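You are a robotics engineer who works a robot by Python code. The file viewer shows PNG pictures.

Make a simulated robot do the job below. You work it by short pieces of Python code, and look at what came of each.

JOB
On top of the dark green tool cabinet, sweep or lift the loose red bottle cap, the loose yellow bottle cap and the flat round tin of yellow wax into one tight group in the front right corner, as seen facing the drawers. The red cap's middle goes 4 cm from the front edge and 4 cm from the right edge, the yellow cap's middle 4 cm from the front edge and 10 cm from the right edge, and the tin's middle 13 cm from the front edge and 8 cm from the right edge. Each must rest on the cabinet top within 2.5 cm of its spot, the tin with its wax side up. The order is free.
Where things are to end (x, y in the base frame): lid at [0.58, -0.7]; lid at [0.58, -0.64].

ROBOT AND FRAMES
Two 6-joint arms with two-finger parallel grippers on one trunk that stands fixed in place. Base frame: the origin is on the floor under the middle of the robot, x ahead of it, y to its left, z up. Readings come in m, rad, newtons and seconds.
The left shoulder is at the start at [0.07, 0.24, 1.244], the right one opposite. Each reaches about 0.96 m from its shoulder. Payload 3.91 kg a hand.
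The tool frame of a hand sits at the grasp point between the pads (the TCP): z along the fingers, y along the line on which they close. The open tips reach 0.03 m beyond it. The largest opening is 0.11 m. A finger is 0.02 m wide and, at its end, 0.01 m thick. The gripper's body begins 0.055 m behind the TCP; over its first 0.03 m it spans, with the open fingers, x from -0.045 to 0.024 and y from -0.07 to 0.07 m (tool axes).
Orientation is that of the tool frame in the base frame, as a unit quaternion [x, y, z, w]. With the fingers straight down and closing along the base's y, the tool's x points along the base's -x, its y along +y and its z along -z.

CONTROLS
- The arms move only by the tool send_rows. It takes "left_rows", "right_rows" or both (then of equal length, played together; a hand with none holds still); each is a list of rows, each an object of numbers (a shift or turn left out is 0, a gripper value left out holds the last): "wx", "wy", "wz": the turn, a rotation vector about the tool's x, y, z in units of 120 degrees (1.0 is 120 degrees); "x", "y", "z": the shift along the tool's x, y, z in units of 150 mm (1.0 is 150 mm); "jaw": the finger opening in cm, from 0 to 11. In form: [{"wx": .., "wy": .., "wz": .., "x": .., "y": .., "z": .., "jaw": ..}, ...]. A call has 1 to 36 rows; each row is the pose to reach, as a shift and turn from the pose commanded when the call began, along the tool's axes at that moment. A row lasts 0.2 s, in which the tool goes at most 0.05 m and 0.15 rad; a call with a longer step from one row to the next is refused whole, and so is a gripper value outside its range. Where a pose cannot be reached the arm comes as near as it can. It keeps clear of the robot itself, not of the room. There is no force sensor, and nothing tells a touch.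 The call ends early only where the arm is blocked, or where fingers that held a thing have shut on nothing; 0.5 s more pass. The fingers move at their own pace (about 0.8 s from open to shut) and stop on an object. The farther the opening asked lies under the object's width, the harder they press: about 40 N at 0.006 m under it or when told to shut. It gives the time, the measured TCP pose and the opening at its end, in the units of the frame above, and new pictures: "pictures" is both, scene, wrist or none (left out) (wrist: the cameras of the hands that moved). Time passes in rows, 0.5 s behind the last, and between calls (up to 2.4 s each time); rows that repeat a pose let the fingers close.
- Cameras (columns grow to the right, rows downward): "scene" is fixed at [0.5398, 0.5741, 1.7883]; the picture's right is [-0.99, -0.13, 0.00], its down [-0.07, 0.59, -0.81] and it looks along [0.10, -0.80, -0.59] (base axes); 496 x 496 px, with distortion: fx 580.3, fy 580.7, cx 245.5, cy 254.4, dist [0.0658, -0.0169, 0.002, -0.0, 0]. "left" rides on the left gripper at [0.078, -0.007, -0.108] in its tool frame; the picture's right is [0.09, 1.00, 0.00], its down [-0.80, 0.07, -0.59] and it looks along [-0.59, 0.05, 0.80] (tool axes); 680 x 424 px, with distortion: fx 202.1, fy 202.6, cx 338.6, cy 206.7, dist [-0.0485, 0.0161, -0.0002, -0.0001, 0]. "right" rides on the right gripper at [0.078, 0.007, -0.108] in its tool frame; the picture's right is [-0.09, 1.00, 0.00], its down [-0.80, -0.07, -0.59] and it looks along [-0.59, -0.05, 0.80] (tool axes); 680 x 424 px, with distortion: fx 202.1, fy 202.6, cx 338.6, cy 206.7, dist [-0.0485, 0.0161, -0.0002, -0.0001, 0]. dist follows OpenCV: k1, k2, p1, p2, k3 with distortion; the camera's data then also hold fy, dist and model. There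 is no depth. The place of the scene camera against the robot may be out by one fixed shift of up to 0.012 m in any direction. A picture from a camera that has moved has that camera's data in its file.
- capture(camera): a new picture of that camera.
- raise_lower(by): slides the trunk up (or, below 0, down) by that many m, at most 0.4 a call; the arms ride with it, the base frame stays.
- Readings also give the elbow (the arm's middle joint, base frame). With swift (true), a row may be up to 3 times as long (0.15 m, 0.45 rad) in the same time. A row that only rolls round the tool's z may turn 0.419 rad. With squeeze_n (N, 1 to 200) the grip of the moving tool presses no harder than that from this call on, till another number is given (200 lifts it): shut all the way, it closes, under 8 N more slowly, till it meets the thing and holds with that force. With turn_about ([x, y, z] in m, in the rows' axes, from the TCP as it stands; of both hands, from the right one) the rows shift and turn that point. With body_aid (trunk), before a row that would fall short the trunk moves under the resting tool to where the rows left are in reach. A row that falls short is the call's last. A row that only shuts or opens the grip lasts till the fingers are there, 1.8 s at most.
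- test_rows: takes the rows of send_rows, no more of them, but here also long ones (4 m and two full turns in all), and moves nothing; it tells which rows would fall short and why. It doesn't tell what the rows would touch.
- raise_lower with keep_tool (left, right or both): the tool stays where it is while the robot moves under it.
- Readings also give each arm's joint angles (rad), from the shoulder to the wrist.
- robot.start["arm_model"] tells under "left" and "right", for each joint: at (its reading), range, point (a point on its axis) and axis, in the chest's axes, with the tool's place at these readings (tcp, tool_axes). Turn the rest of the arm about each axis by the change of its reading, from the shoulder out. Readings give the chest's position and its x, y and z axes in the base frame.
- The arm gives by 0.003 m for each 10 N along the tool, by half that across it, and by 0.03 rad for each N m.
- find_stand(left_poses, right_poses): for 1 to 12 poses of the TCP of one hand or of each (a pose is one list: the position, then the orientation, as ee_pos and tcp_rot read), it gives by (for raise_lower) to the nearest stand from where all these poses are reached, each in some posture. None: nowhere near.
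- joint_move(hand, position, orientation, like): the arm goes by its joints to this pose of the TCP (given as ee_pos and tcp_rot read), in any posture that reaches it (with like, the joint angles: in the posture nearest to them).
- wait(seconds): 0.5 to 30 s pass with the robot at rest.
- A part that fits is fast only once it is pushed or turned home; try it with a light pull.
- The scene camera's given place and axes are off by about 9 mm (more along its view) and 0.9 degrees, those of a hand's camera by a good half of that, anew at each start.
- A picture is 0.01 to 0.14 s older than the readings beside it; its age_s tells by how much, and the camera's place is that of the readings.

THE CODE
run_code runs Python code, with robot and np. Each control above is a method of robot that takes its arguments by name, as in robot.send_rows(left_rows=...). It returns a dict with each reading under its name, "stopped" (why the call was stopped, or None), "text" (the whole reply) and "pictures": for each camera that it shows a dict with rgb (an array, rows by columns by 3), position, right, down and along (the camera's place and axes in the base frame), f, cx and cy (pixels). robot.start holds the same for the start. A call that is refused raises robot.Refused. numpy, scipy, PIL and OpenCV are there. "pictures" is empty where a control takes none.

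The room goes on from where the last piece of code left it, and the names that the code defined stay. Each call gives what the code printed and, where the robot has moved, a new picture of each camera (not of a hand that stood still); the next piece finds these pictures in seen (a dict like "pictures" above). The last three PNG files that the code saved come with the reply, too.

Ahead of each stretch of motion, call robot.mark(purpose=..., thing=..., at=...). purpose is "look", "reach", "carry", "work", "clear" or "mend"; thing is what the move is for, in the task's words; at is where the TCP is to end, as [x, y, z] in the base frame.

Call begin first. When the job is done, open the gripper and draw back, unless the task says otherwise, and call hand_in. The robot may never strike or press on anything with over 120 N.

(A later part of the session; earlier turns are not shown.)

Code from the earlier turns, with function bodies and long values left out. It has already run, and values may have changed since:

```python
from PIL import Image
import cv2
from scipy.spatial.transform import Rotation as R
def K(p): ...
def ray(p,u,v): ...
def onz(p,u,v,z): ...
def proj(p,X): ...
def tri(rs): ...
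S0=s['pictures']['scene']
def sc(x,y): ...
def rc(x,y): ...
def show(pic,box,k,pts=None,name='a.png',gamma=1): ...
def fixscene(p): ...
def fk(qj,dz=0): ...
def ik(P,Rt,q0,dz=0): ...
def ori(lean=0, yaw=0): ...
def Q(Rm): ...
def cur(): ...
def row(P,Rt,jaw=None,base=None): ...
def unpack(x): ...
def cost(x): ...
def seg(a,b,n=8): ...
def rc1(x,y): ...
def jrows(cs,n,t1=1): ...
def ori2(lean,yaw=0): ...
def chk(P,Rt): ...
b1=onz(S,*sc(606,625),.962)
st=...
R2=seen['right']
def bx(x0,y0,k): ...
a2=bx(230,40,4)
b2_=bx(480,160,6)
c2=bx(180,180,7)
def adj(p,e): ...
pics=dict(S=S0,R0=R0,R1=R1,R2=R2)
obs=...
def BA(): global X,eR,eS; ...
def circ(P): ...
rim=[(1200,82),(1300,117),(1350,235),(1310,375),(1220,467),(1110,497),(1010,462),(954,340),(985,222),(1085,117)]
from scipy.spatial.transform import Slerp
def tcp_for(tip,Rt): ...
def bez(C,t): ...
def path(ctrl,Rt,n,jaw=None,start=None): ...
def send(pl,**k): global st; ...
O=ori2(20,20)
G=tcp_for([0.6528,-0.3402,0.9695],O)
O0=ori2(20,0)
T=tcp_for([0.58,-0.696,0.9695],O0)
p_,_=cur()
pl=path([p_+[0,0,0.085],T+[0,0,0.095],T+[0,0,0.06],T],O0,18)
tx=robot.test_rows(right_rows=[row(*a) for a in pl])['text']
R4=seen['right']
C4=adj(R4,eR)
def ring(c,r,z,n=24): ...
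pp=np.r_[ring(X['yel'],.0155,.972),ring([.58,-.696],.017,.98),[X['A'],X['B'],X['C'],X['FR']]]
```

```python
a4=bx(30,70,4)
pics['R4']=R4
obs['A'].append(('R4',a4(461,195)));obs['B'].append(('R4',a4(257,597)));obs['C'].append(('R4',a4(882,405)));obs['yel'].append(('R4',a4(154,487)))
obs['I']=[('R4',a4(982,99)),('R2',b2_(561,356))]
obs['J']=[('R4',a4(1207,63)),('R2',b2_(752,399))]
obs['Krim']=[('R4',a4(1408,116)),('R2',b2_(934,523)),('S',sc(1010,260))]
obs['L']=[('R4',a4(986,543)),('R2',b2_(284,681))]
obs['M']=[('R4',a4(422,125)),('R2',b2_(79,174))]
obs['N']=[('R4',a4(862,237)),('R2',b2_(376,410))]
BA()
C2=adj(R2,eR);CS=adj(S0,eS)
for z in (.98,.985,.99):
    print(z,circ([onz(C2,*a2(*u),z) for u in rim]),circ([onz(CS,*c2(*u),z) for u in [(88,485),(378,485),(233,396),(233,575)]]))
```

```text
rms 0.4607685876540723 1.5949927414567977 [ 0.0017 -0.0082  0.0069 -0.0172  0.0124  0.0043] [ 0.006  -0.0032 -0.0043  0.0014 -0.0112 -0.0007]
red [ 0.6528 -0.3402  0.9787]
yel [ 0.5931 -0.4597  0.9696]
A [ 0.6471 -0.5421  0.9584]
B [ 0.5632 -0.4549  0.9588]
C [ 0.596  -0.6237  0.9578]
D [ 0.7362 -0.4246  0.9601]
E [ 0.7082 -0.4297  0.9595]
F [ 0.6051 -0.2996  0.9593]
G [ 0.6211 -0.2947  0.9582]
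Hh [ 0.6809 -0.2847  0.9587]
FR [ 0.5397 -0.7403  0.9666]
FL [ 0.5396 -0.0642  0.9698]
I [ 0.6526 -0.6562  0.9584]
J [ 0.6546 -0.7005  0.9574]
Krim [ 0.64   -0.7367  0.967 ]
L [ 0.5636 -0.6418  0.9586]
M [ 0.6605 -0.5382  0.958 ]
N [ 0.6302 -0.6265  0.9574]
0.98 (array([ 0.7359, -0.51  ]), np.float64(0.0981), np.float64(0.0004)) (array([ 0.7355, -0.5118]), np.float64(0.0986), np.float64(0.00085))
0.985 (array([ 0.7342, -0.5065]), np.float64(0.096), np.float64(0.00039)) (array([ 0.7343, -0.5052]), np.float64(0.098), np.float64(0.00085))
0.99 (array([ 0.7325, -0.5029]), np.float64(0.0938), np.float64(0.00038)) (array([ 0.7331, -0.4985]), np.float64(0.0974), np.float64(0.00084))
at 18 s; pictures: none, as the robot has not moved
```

```python
p_,Rc=cur()
T1=p_+[0,0,-0.002]
robot.mark(purpose='clear',thing='red bottle cap',at=T1.tolist())
send([(T1,Rc,None),(T1,Rc,4.2)])
if st['stopped'] is None and st['right_finger_gap']>0.039:
    G=tcp_for([0.5935,-0.4597,0.9637],O0)
    robot.mark(purpose='reach',thing='yellow bottle cap',at=G.tolist())
    p_,_=cur()
    pl=path([p_+[0,0,0.05],p_+[0,0,0.07],G+[0,0,0.075],G+[0,0,0.06],G],O0,15,jaw=lambda u:4.2 if u<0.2 else 5.5)
    send(pl)
    R5=robot.capture(camera='right')['pictures']['right']
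    show(R5,(250,120,430,260),6,proj(adj(R5,eR),ring(X['yel'],.0155,.970)),'a.png',.75)
```

```text
19.6 None [0.5678, -0.6967, 0.9975] err [-0.0012 -0.0003  0.0005] [ 0.23 -0.11  0.04] gap 0.042 [0.309, 0.934, 0.0, 1.176, -2.152, 1.302, -0.328]
22.9 None [0.5832, -0.4607, 0.9915] err [-0.     -0.001  -0.0004] [-0.    0.08 -0.  ] gap 0.0549 [0.243, 0.597, 0.0, 1.679, -2.55, 1.553, 0.061]
at 23 s; pictures: scene, right, a.png
```

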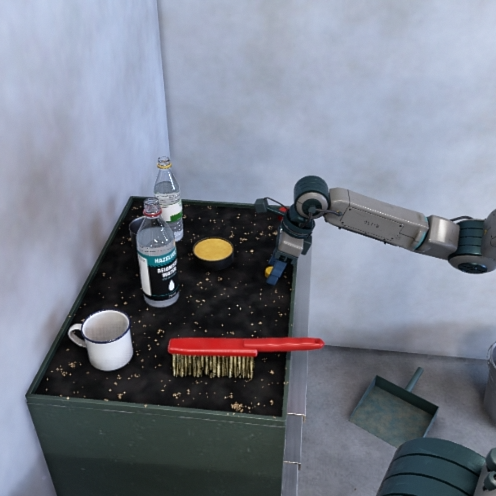

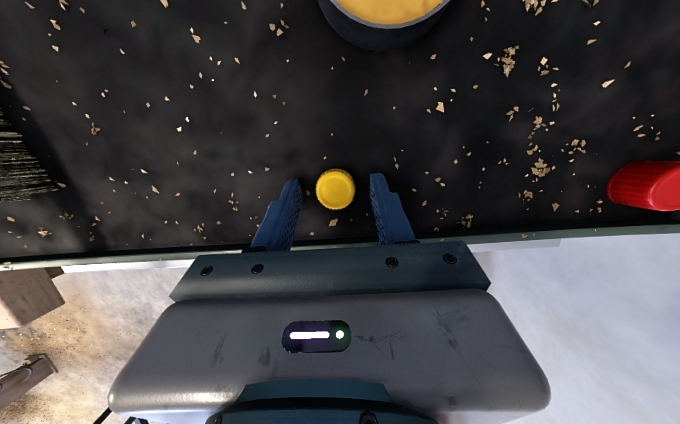

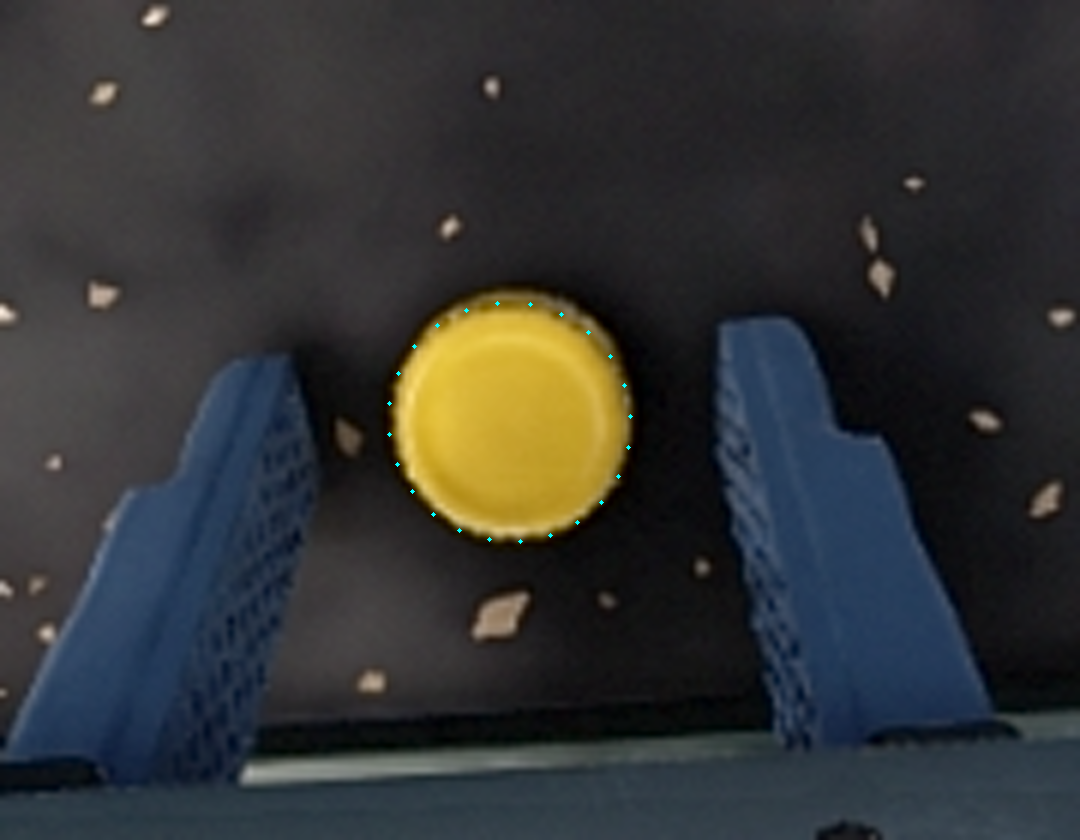

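```python
p_,Rc=cur()
send([(p_,Rc,0)],squeeze_n=15)
if 0.026<st['right_finger_gap']<0.034:
    p_,Rc=cur()
    T=tcp_for([0.58,-0.639,0.963],O0)
    robot.mark(purpose='carry',thing='yellow bottle cap',at=T.tolist())
    send(path([p_+[0,0,0.055],T+[0,0,0.06],T+[0,0,0.045],T],O0,13))
```

```text
26.0 None [0.5836, -0.4598, 0.9924] err [0.0004 0.0009 0.0009] [-0.11  0.11 -0.02] gap 0.0308 [0.243, 0.595, 0.0, 1.681, -2.55, 1.557, 0.063]
30.0 None [0.5708, -0.6379, 0.9915] err [0.0011 0.0011 0.0003] [-0.23 -0.28 -0.04] gap 0.0308 [0.244, 0.89, 0.0, 1.344, -2.224, 1.318, -0.18]
at 30 s; pictures: scene, right
```

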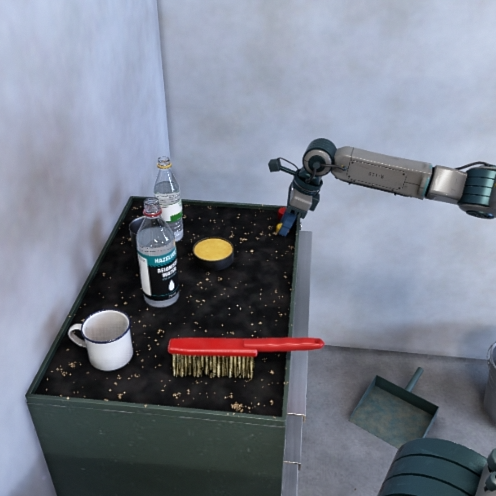

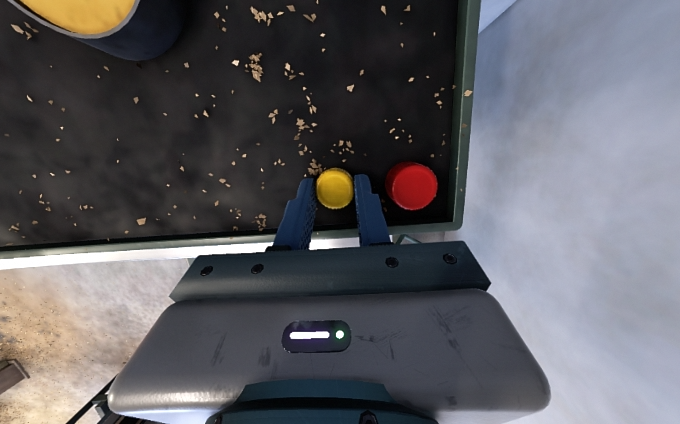

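```python
R6=seen['right']
p_,Rc=cur()
robot.mark(purpose='clear',thing='yellow bottle cap',at=p_.tolist())
send([(p_,Rc,4.0)])
if st['stopped'] is None and st['right_finger_gap']>0.037:
    tin=np.array([0.7345,-0.507])
    G=tcp_for([tin[0]+0.003,tin[1],0.966],O0)
    Hh=G+[-0.008,0,0.042]
    robot.mark(purpose='reach',thing='tin of yellow wax',at=G.tolist())
    p_,_=cur()
    pl=path([p_+[0,0,0.05],p_+[0,0,0.075],Hh+[-0.03,-0.02,0.03],Hh],O0,13,jaw=lambda u:4.0 if u<0.25 else 11)
    tx=robot.test_rows(right_rows=[row(*a) for a in pl]+[row(G,O0)])['text'];print(tx)
    if 'every row' in tx:
        send(pl)
        R7=robot.capture(camera='right')['pictures']['right']
        show(R7,(230,80,450,260),6,proj(adj(R7,eR),ring(tin,.048,.985)),'a.png',.75)
```

```text
31.2 None [0.5703, -0.6378, 0.9914] err [-0.0005  0.0001 -0.0001] [ 0.11 -0.    0.02] gap 0.0395 [0.243, 0.892, 0.0, 1.344, -2.222, 1.318, -0.18]
every row is in reach
34.6 None [0.7182, -0.5071, 1.0334] err [-0.001  -0.0001 -0.0028] [ 0.13  0.19 -0.09] gap 0.1096 [0.67, 0.489, 0.0, 1.171, -2.679, 1.534, -0.183]
at 35 s; pictures: scene, right, a.png
```

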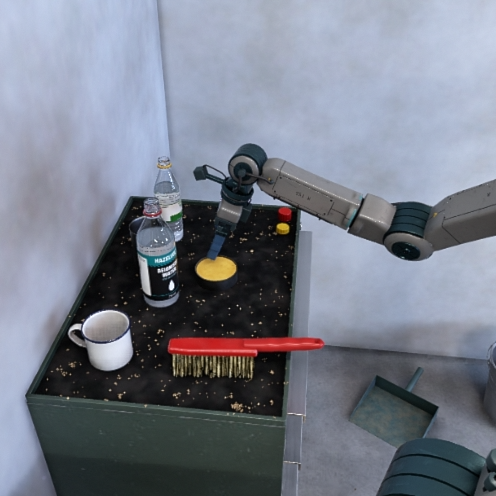

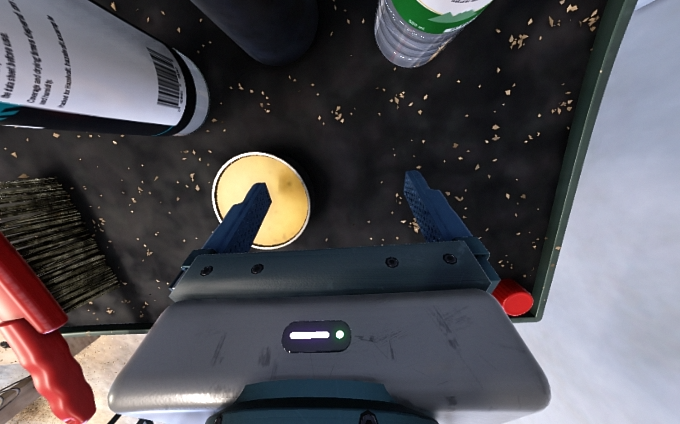

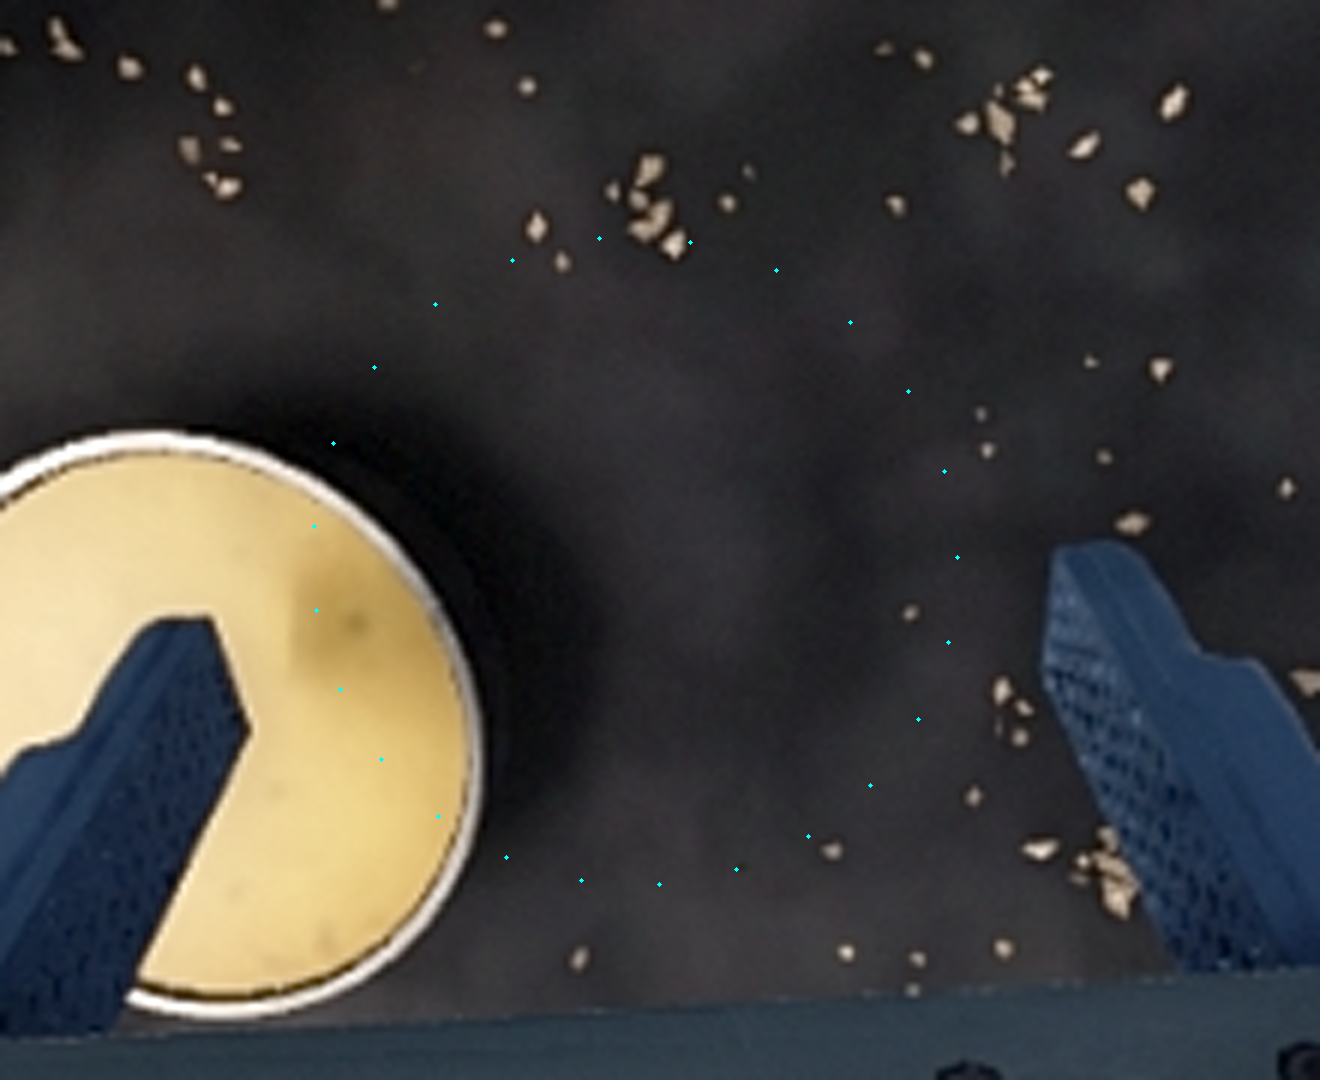

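```python
R8=robot.capture(camera='right')['pictures']['right'];S8=robot.capture(camera='scene')['pictures']['scene']
print(np.abs(R8['rgb'].astype(int)-R7['rgb'])[140:255,200:325].mean())
show(R8,(120,40,360,270),5,None,'a.png',.7)
A_=cv2.resize(np.hstack([S0['rgb'][140:400,60:340],S8['rgb'][140:400,60:340]]),None,fx=3,fy=3,interpolation=cv2.INTER_CUBIC);Image.fromarray(A_).save('b.png')
show(S8,(180,180,330,330),7,None,'c.png',.75)
for a in pl: print((a[0]+0.03*a[1][:,2]).round(3),a[2])
```

```text
7.281066666666667
[ 0.581 -0.638  0.967] 4.0
[ 0.581 -0.638  0.977] 4.0
[ 0.583 -0.636  0.993] 4.0
[ 0.592 -0.627  1.011] 4.0
[ 0.609 -0.612  1.022] 11
[ 0.63  -0.593  1.027] 11
[ 0.651 -0.574  1.029] 11
[ 0.672 -0.555  1.028] 11
[ 0.692 -0.538  1.025] 11
[ 0.708 -0.524  1.02 ] 11
[ 0.72  -0.514  1.015] 11
[ 0.727 -0.509  1.01 ] 11
[ 0.73  -0.507  1.008] 11
at 35 s; pictures: a.png, b.png, c.png
```

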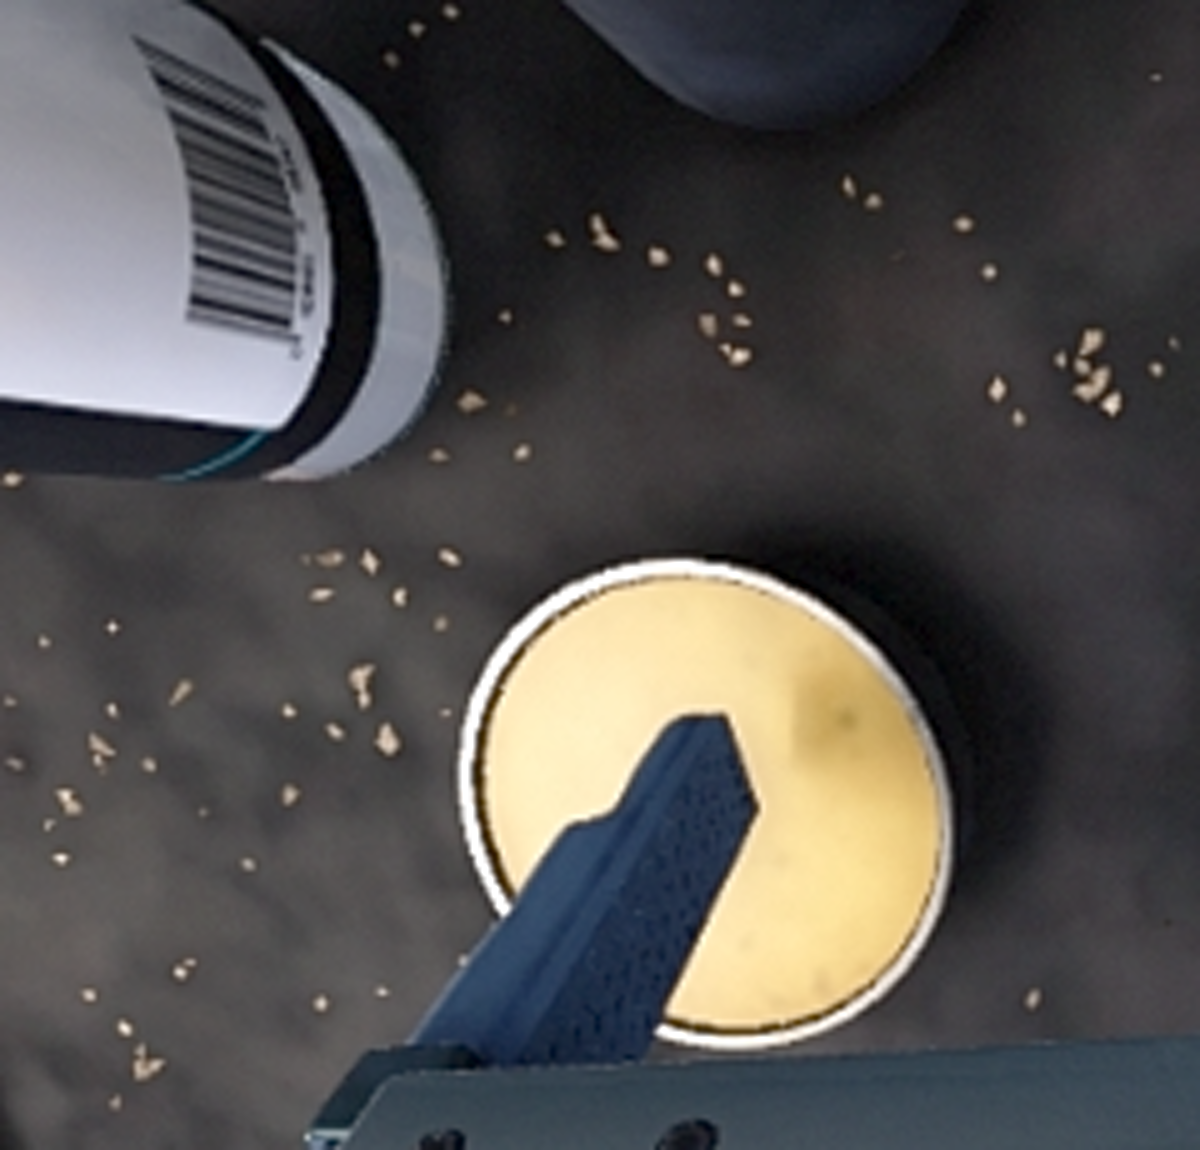

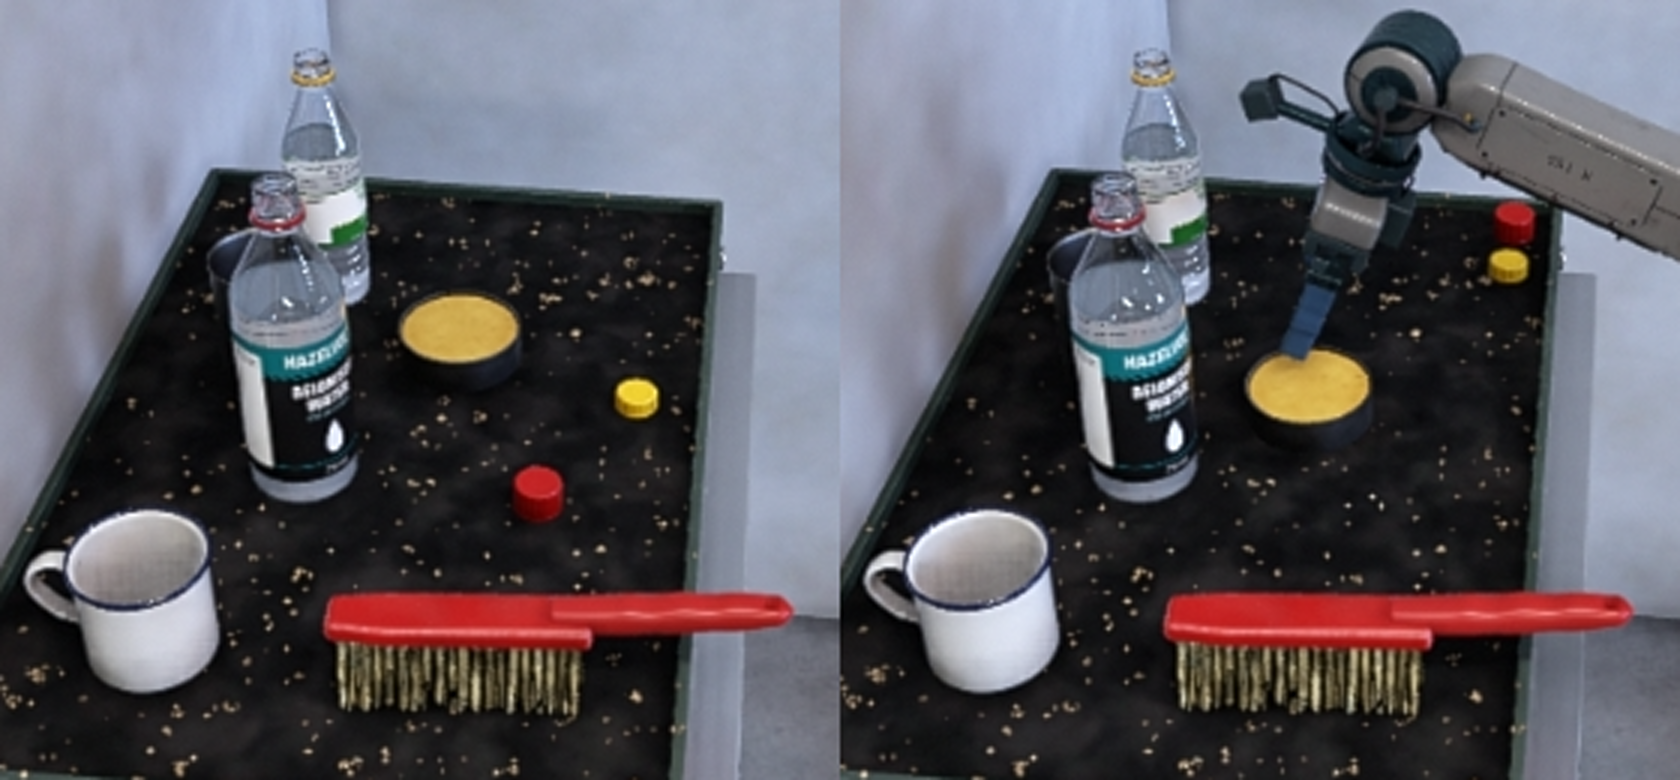

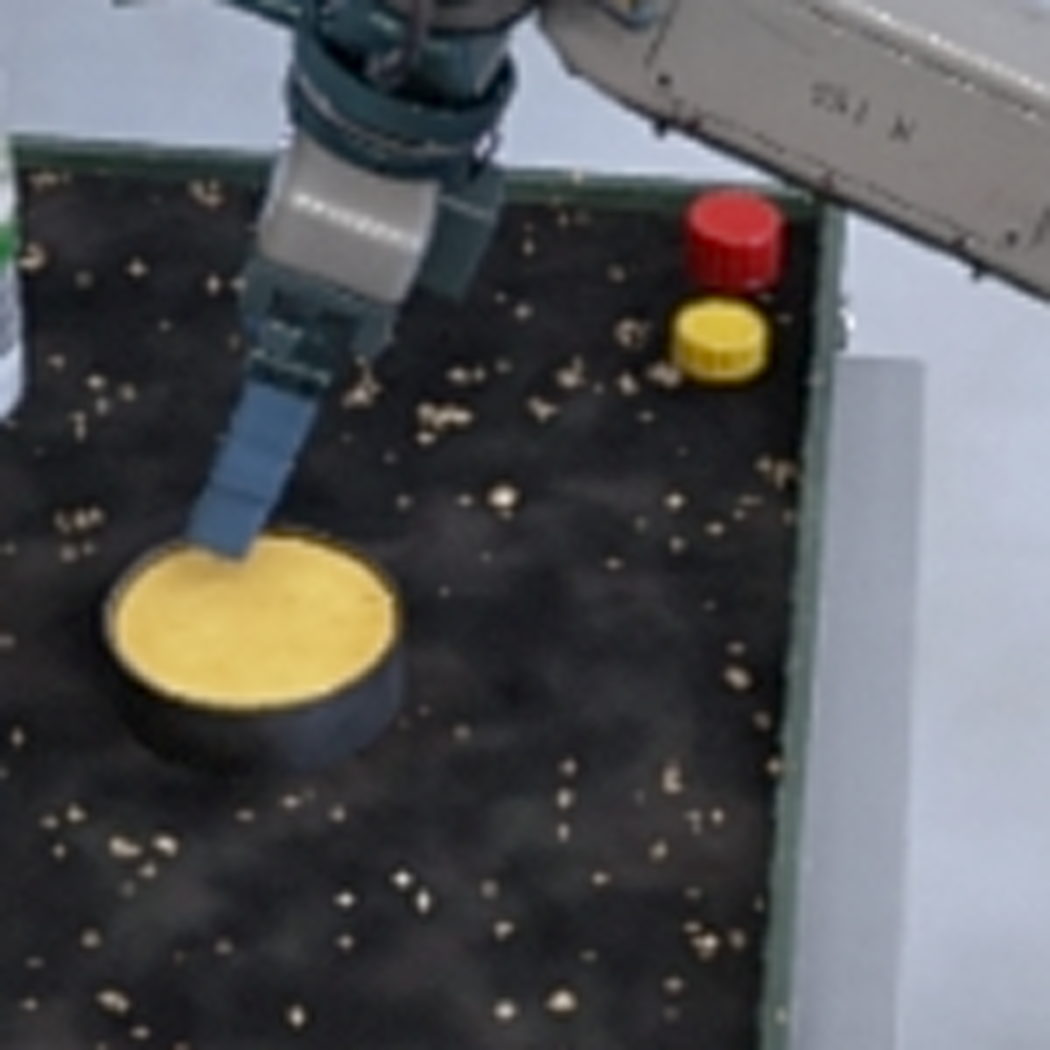

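```python
C8=adj(R8,eR);a8=bx(120,40,5)
rim8=[(680,558),(810,596),(910,690),(955,830),(915,960),(820,1037),(735,1052),(497,912),(458,780),(500,652),(580,585)]
for z in (.98,.985,.99):
    print(z,circ([onz(C8,*a8(*u),z) for u in rim8]),circ([onz(CS,*c2(*u),z) for u in [(103,618),(403,618),(270,526),(250,714)]]))
tin=circ([onz(C8,*a8(*u),.985) for u in rim8])[0]
print('bottle base',circ([onz(C8,*a8(*u),.96) for u in [(270,40),(380,125),(448,270),(415,410),(320,480)]]))
for yaw in (0,5,10):
    Ot=ori2(20,yaw);G=tcp_for([tin[0]+.003,tin[1],.966],Ot);chk(G,Ot);chk(G+[-.008,0,.04],Ot)
    body=np.array([G+Ot@[x,y,z] for x in(.03,) for y in(-.085,.085) for z in(-.04,-.1)]+[G+Ot@[.11,y,-.1] for y in(-.03,.04)])
    print(yaw,'clear',(np.linalg.norm(body[:,:2]-b1[:2],axis=1)-.043).min())
```

```text
0.98 (array([ 0.7133, -0.4318]), np.float64(0.0988), np.float64(0.00032)) (array([ 0.7178, -0.4414]), np.float64(0.0963), np.float64(0.00016))
0.985 (array([ 0.7146, -0.4342]), np.float64(0.0961), np.float64(0.00031)) (array([ 0.7167, -0.4352]), np.float64(0.0957), np.float64(0.00016))
0.99 (array([ 0.7158, -0.4366]), np.float64(0.0935), np.float64(0.0003)) (array([ 0.7156, -0.429 ]), np.float64(0.0951), np.float64(0.00016))
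bottle base (array([ 0.8248, -0.3539]), np.float64(0.0779), np.float64(0.00043))
   [ 0.7073 -0.4342  0.9942] [ 0.58  0.37  1.27 -2.78  1.52 -0.11] 0.0 margin 0.08
   [ 0.6993 -0.4342  1.0342] [ 0.59  0.4   1.36 -2.76  1.62 -0.08] 0.0 margin 0.11
0 clear 0.027038261966676552
   [ 0.7074 -0.4351  0.9942] [ 0.58  0.38  1.26 -2.74  1.52 -0.2 ] 0.0 margin 0.12
   [ 0.6994 -0.4351  1.0342] [ 0.59  0.41  1.35 -2.72  1.62 -0.17] 0.0 margin 0.15
5 clear 0.025786834555650576
   [ 0.7075 -0.436   0.9942] [ 0.59  0.39  1.25 -2.7   1.52 -0.29] 0.0 margin 0.16
   [ 0.6995 -0.436   1.0342] [ 0.6   0.42  1.34 -2.68  1.62 -0.25] 0.0 margin 0.18
10 clear 0.025505456231741677
at 35 s; pictures: none, as the robot has not moved
```

```python
Ot=ori2(20,5);G=tcp_for([tin[0]+.003,tin[1],.966],Ot)
robot.mark(purpose='reach',thing='tin of yellow wax',at=G.tolist())
Hh=G+[-0.005,0,0.036]
pl=path([Hh],Ot,5,jaw=11)
tx=robot.test_rows(right_rows=[row(*a) for a in pl]+[row(G,Ot)])['text'];print(tx)
if 'every row' in tx:
    send(pl)
    R9=robot.capture(camera='right')['pictures']['right']
    show(R9,(230,80,450,260),6,proj(adj(R9,eR),ring(tin,.048,.985)),'a.png',.75)
```

```text
every row is in reach
36.0 None [0.704, -0.435, 1.0293] err [ 0.0016  0.0001 -0.0009] [-0.19  0.16 -0.03] gap 0.1096 [0.595, 0.403, 0.0, 1.346, -2.724, 1.611, -0.171]
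at 36 s; pictures: scene, right, a.png
```

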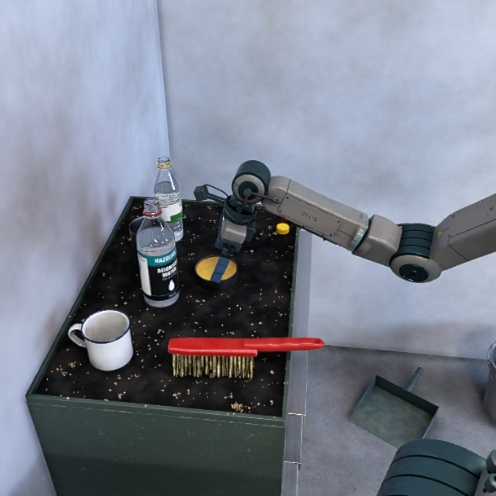

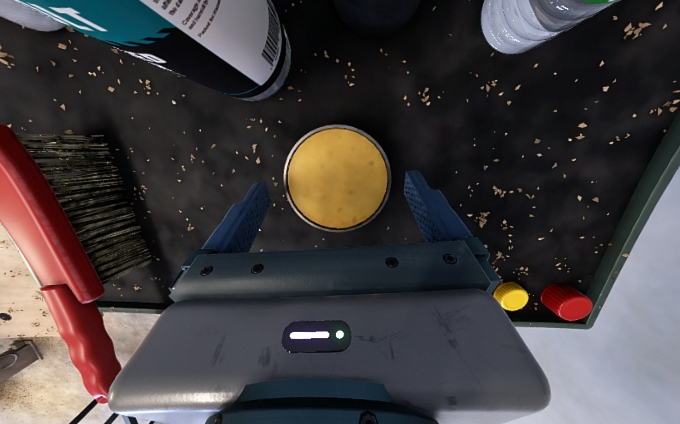

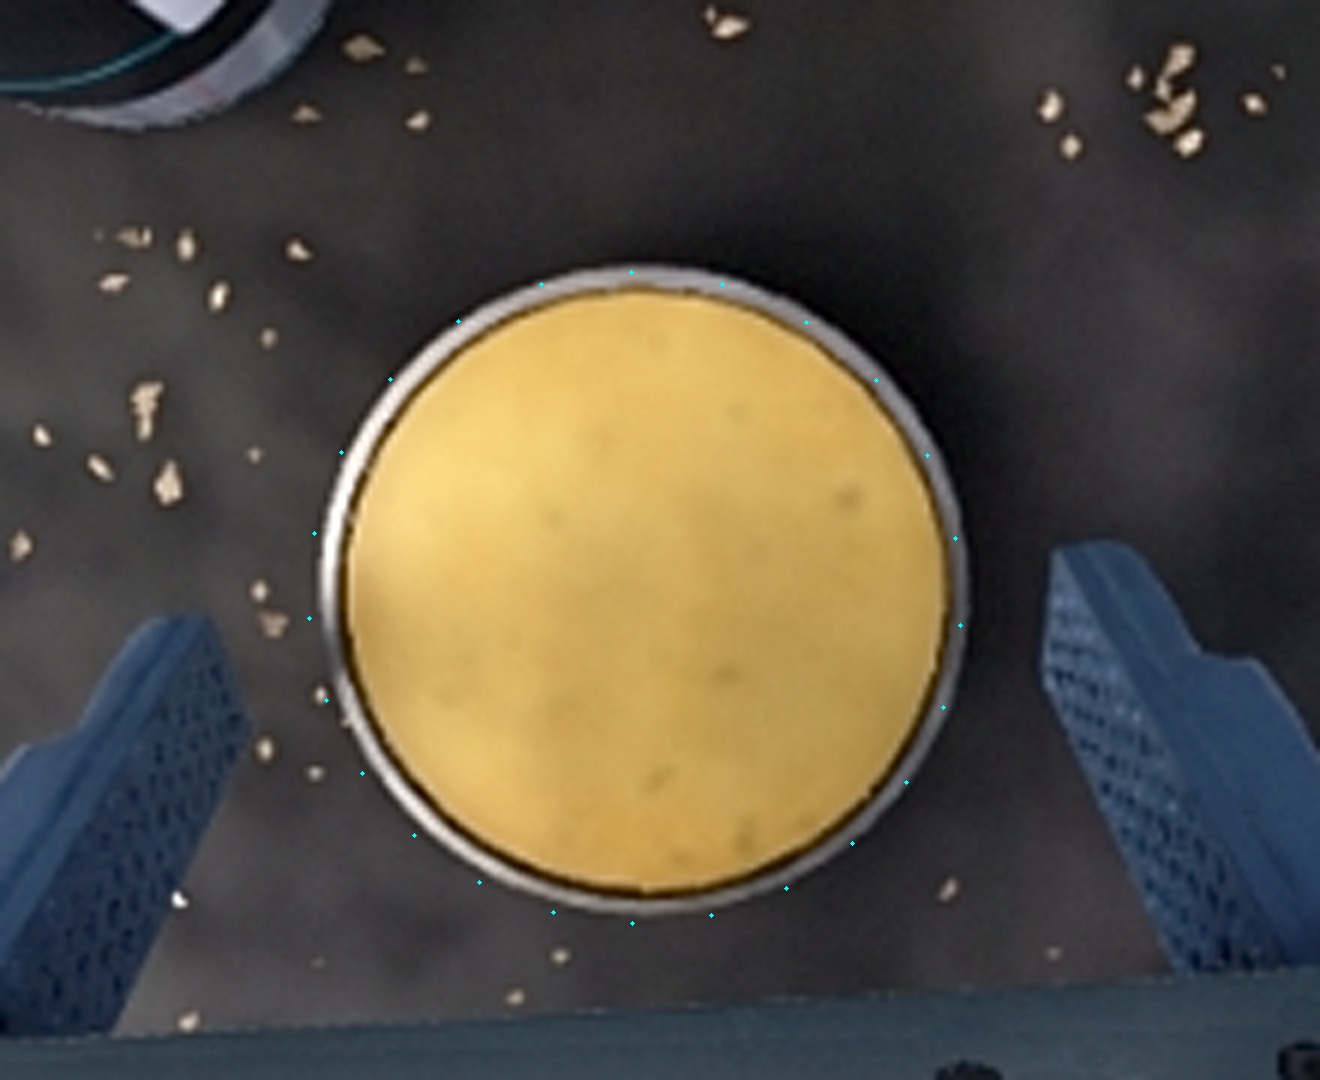

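```python
a9=bx(230,80,6);C9=adj(R9,eR)
c=circ([onz(C9,*a9(*u),.985) for u in [(645,262),(971,590),(650,916),(319,590)]]);print(c)
tin=c[0]
G=tcp_for([tin[0]+.003,tin[1],.966],Ot)
robot.mark(purpose='reach',thing='tin of yellow wax',at=G.tolist())
send(path([G],Ot,5,jaw=11)+[(G,Ot,0)],squeeze_n=25)
```

```text
(array([ 0.7158, -0.4357]), np.float64(0.0958), np.float64(0.00011))
38.7 None [0.71, -0.4365, 0.9947] err [0.0014 0.0001 0.0005] [ 0.05 -0.17  0.01] gap 0.0894 [0.581, 0.386, 0.0, 1.269, -2.735, 1.524, -0.197]
at 39 s; pictures: scene, right
```

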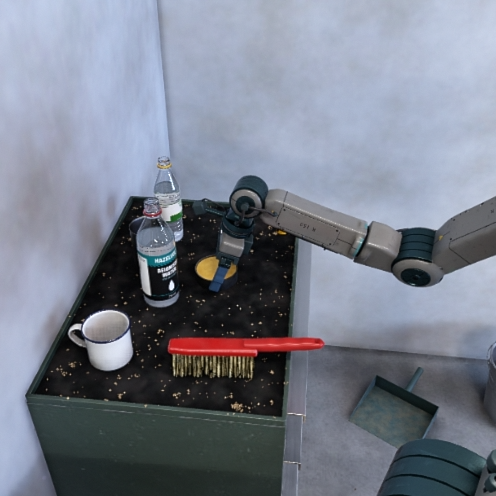

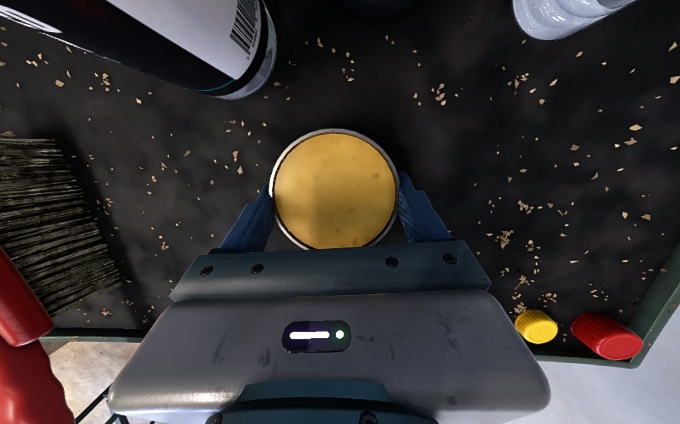

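```python
R10=seen['right']
p_,Rc=cur()
T=tcp_for([0.673,-0.66,.9655],O0)
robot.mark(purpose='carry',thing='tin of yellow wax',at=T.tolist())
pl=path([p_+[-0.005,0,0.05],T+[0,0,0.055],T+[0,0,0.04],T],O0,15)
tx=robot.test_rows(right_rows=[row(*a) for a in pl])['text'];print(tx)
if 'every row' in tx:
    send(pl)
    R11=robot.capture(camera='right')['pictures']['right']
    show(R11,(230,80,480,260),5,proj(adj(R11,eR),ring([.67,-.66],.046,.99)),'a.png',.75)
```

```text
every row is in reach
42.1 None [0.6614, -0.6608, 0.9957] err [-0.0013 -0.0008  0.002 ] [-0.02 -0.15  0.11] gap 0.0893 [0.623, 0.716, 0.0, 0.934, -2.436, 1.351, -0.412]
at 42 s; pictures: scene, right, a.png
```

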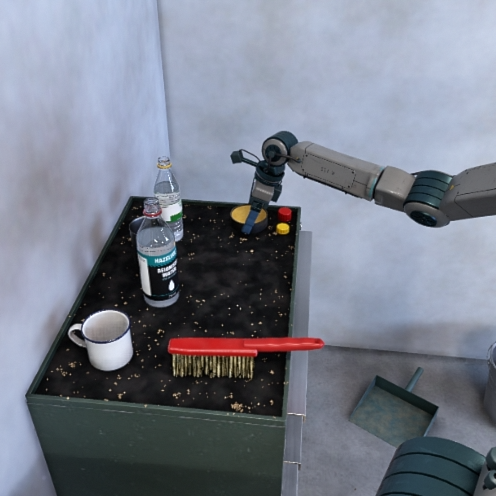

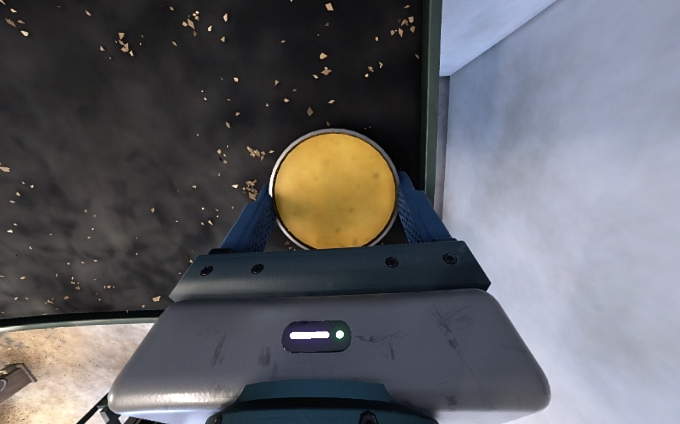

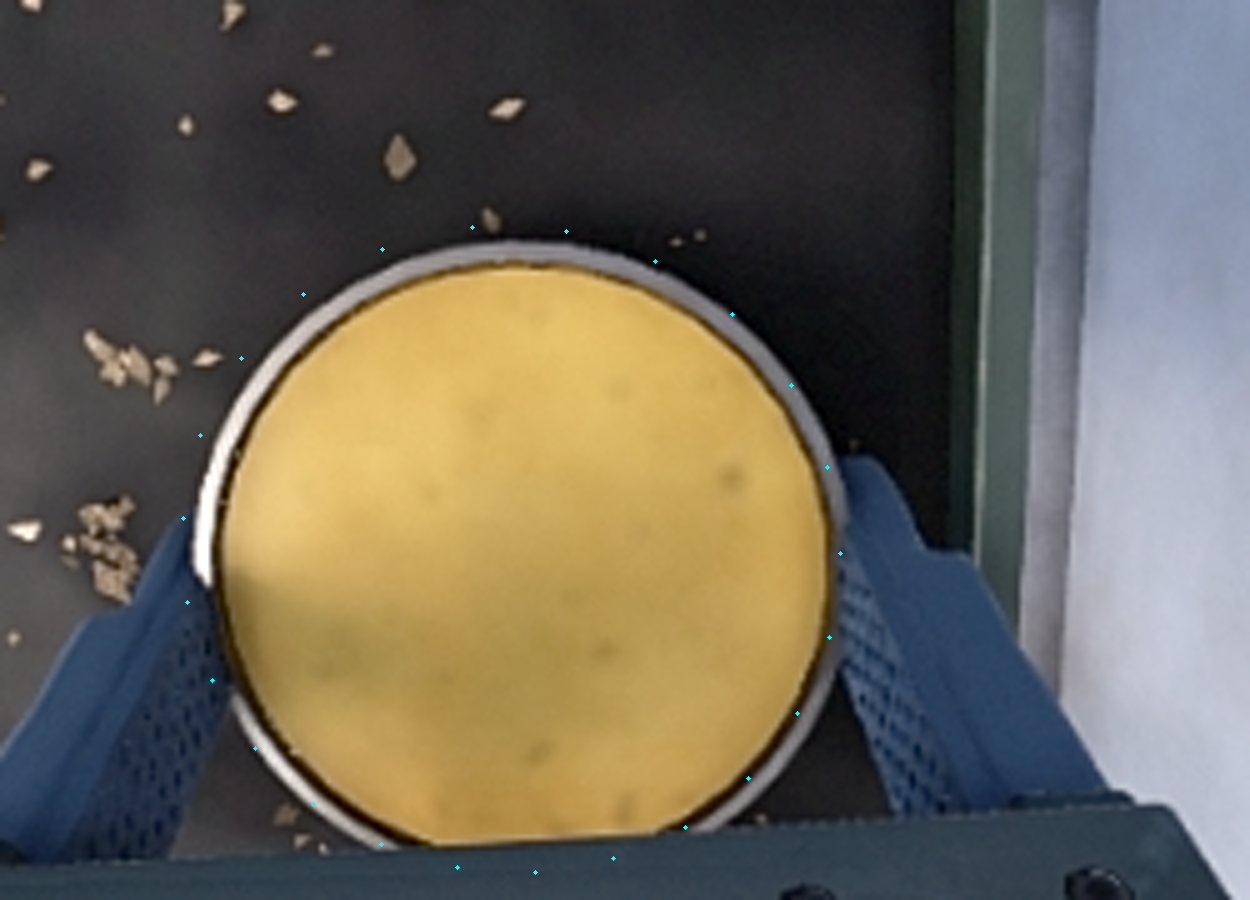

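```python
p_,Rc=cur()
E=np.array([0.53,-0.62,1.15])
robot.mark(purpose='clear',thing='tin of yellow wax',at=E.tolist())
T1=p_+[0,0,-0.0015]
send([(T1,Rc,None),(T1,Rc,10.2)])
if st['stopped'] is None and st['right_finger_gap']>0.099:
    p_,_=cur()
    pl=path([p_+[0,0,0.07],p_+[-0.02,0,0.12],E],O0,11,jaw=lambda u:10.2 if u<0.25 else 11)
    tx=robot.test_rows(right_rows=[row(*a) for a in pl])['text'];print(tx)
    if 'every row' in tx: send(pl)
RF=robot.capture(camera='right')['pictures']['right'];SF=robot.capture(camera='scene')['pictures']['scene']
pp=np.r_[ring([.67,-.66],.046,.988),ring([.58,-.70],.017,.979),ring([.58,-.64],.0155,.970),[[.54,-.74,.968]]]
show(RF,(260,20,480,200),6,proj(adj(RF,eR),pp),'a.png',.75)
show(SF,(190,170,330,270),8,proj(CS,pp),'b.png',.75)
```

```text
43.3 None [0.6618, -0.6616, 0.9908] err [ 0.0004 -0.0008 -0.0034] [-0.    0.11  0.  ] gap 0.1017 [0.623, 0.714, 0.0, 0.927, -2.438, 1.346, -0.415]
every row is in reach
46.8 None [0.5295, -0.6194, 1.1526] err [-0.0005  0.0006  0.0026] [0.11 0.08 0.02] gap 0.1093 [0.138, 1.274, 0.0, 1.667, -1.885, 1.386, 0.094]
at 47 s; pictures: scene, right, a.png, b.png
```

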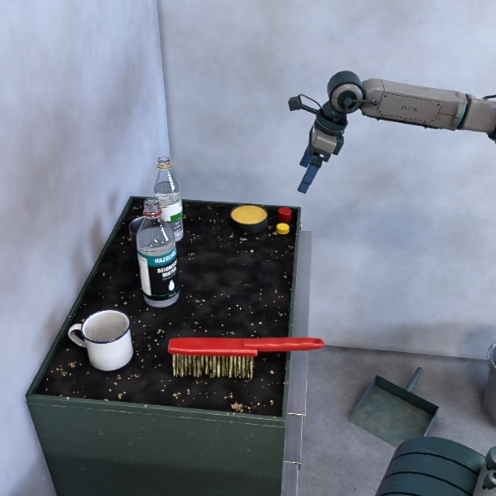

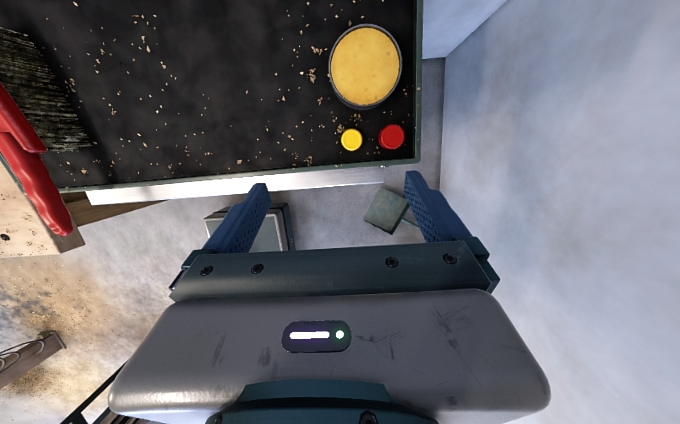

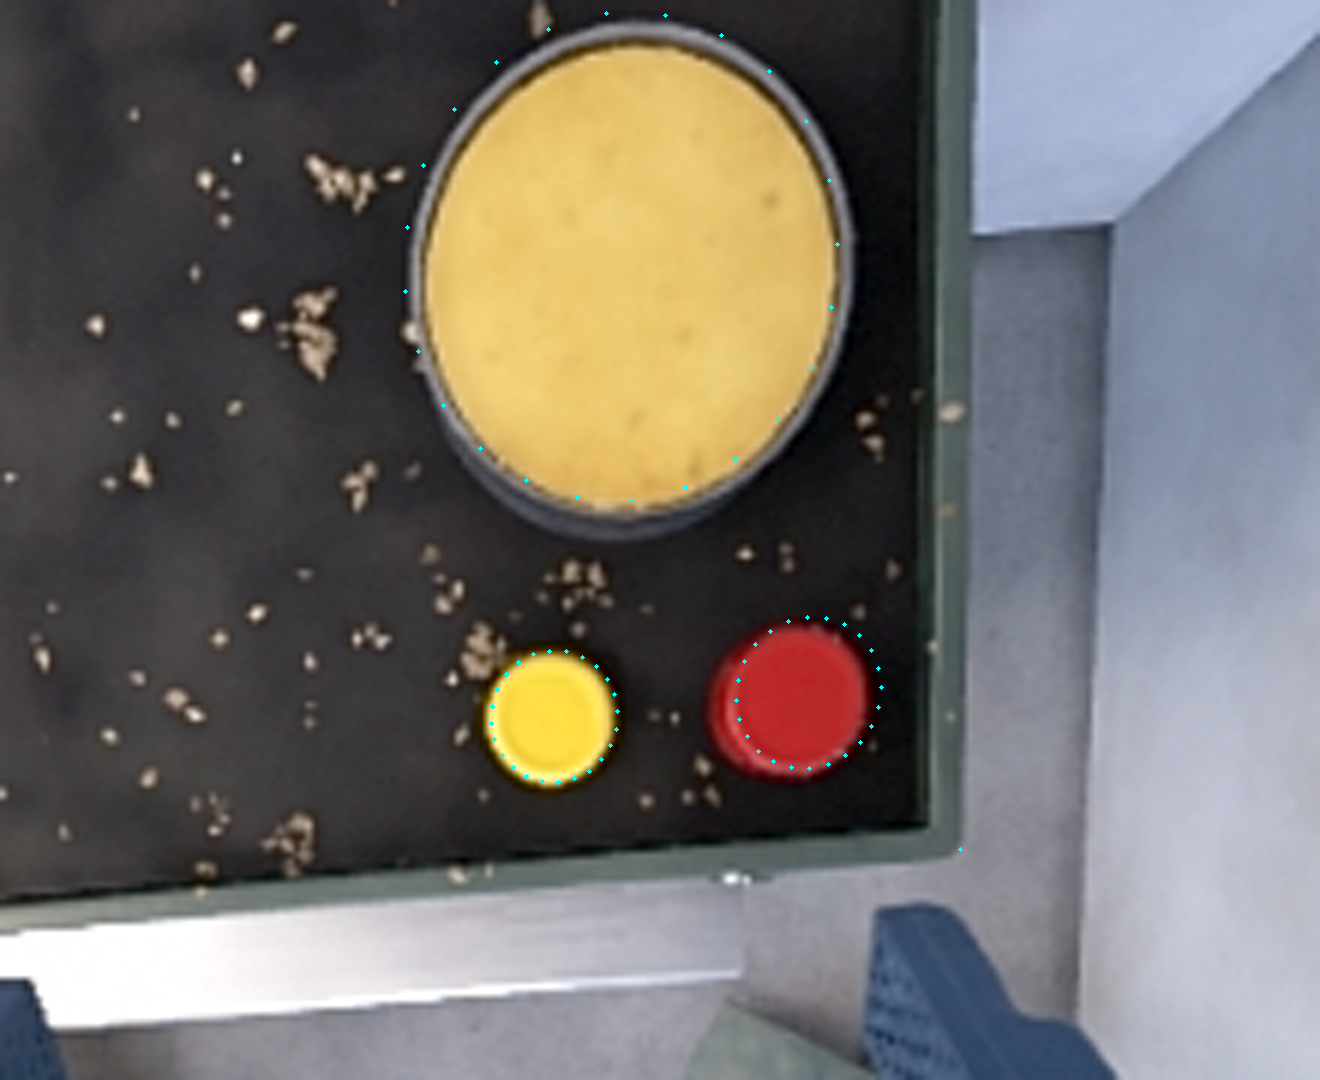

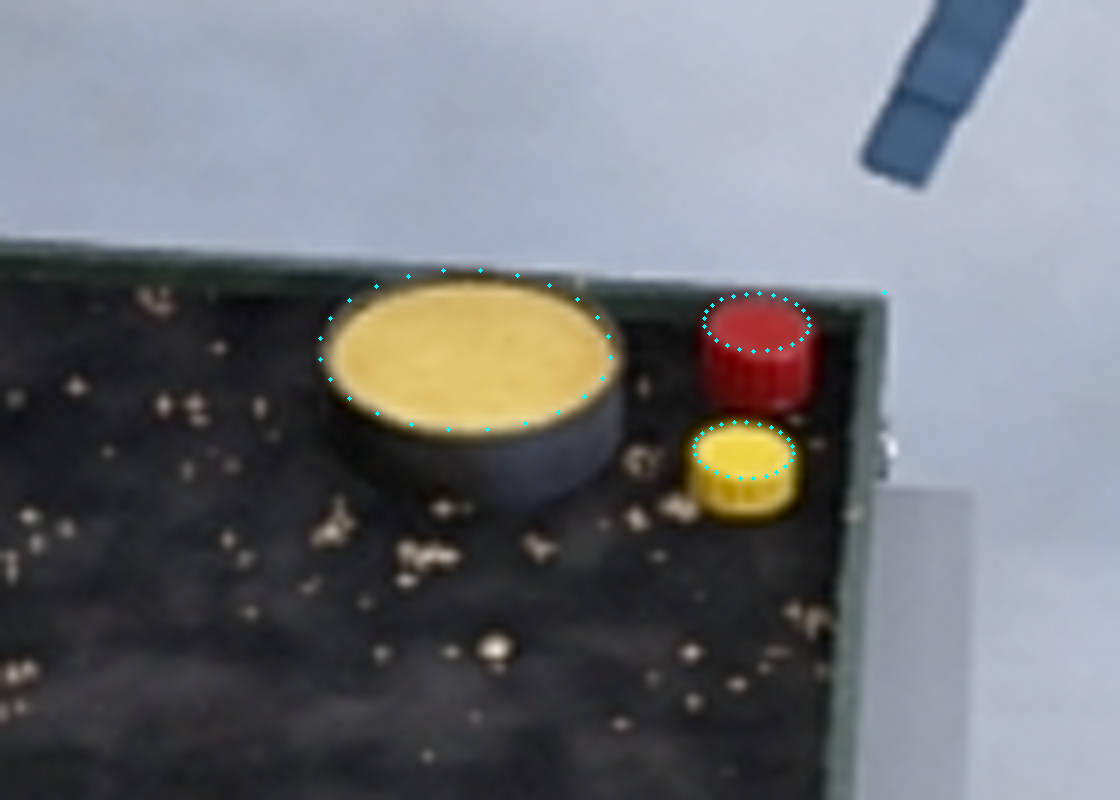

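Request:
hand_in()

```text
Handed in.
```

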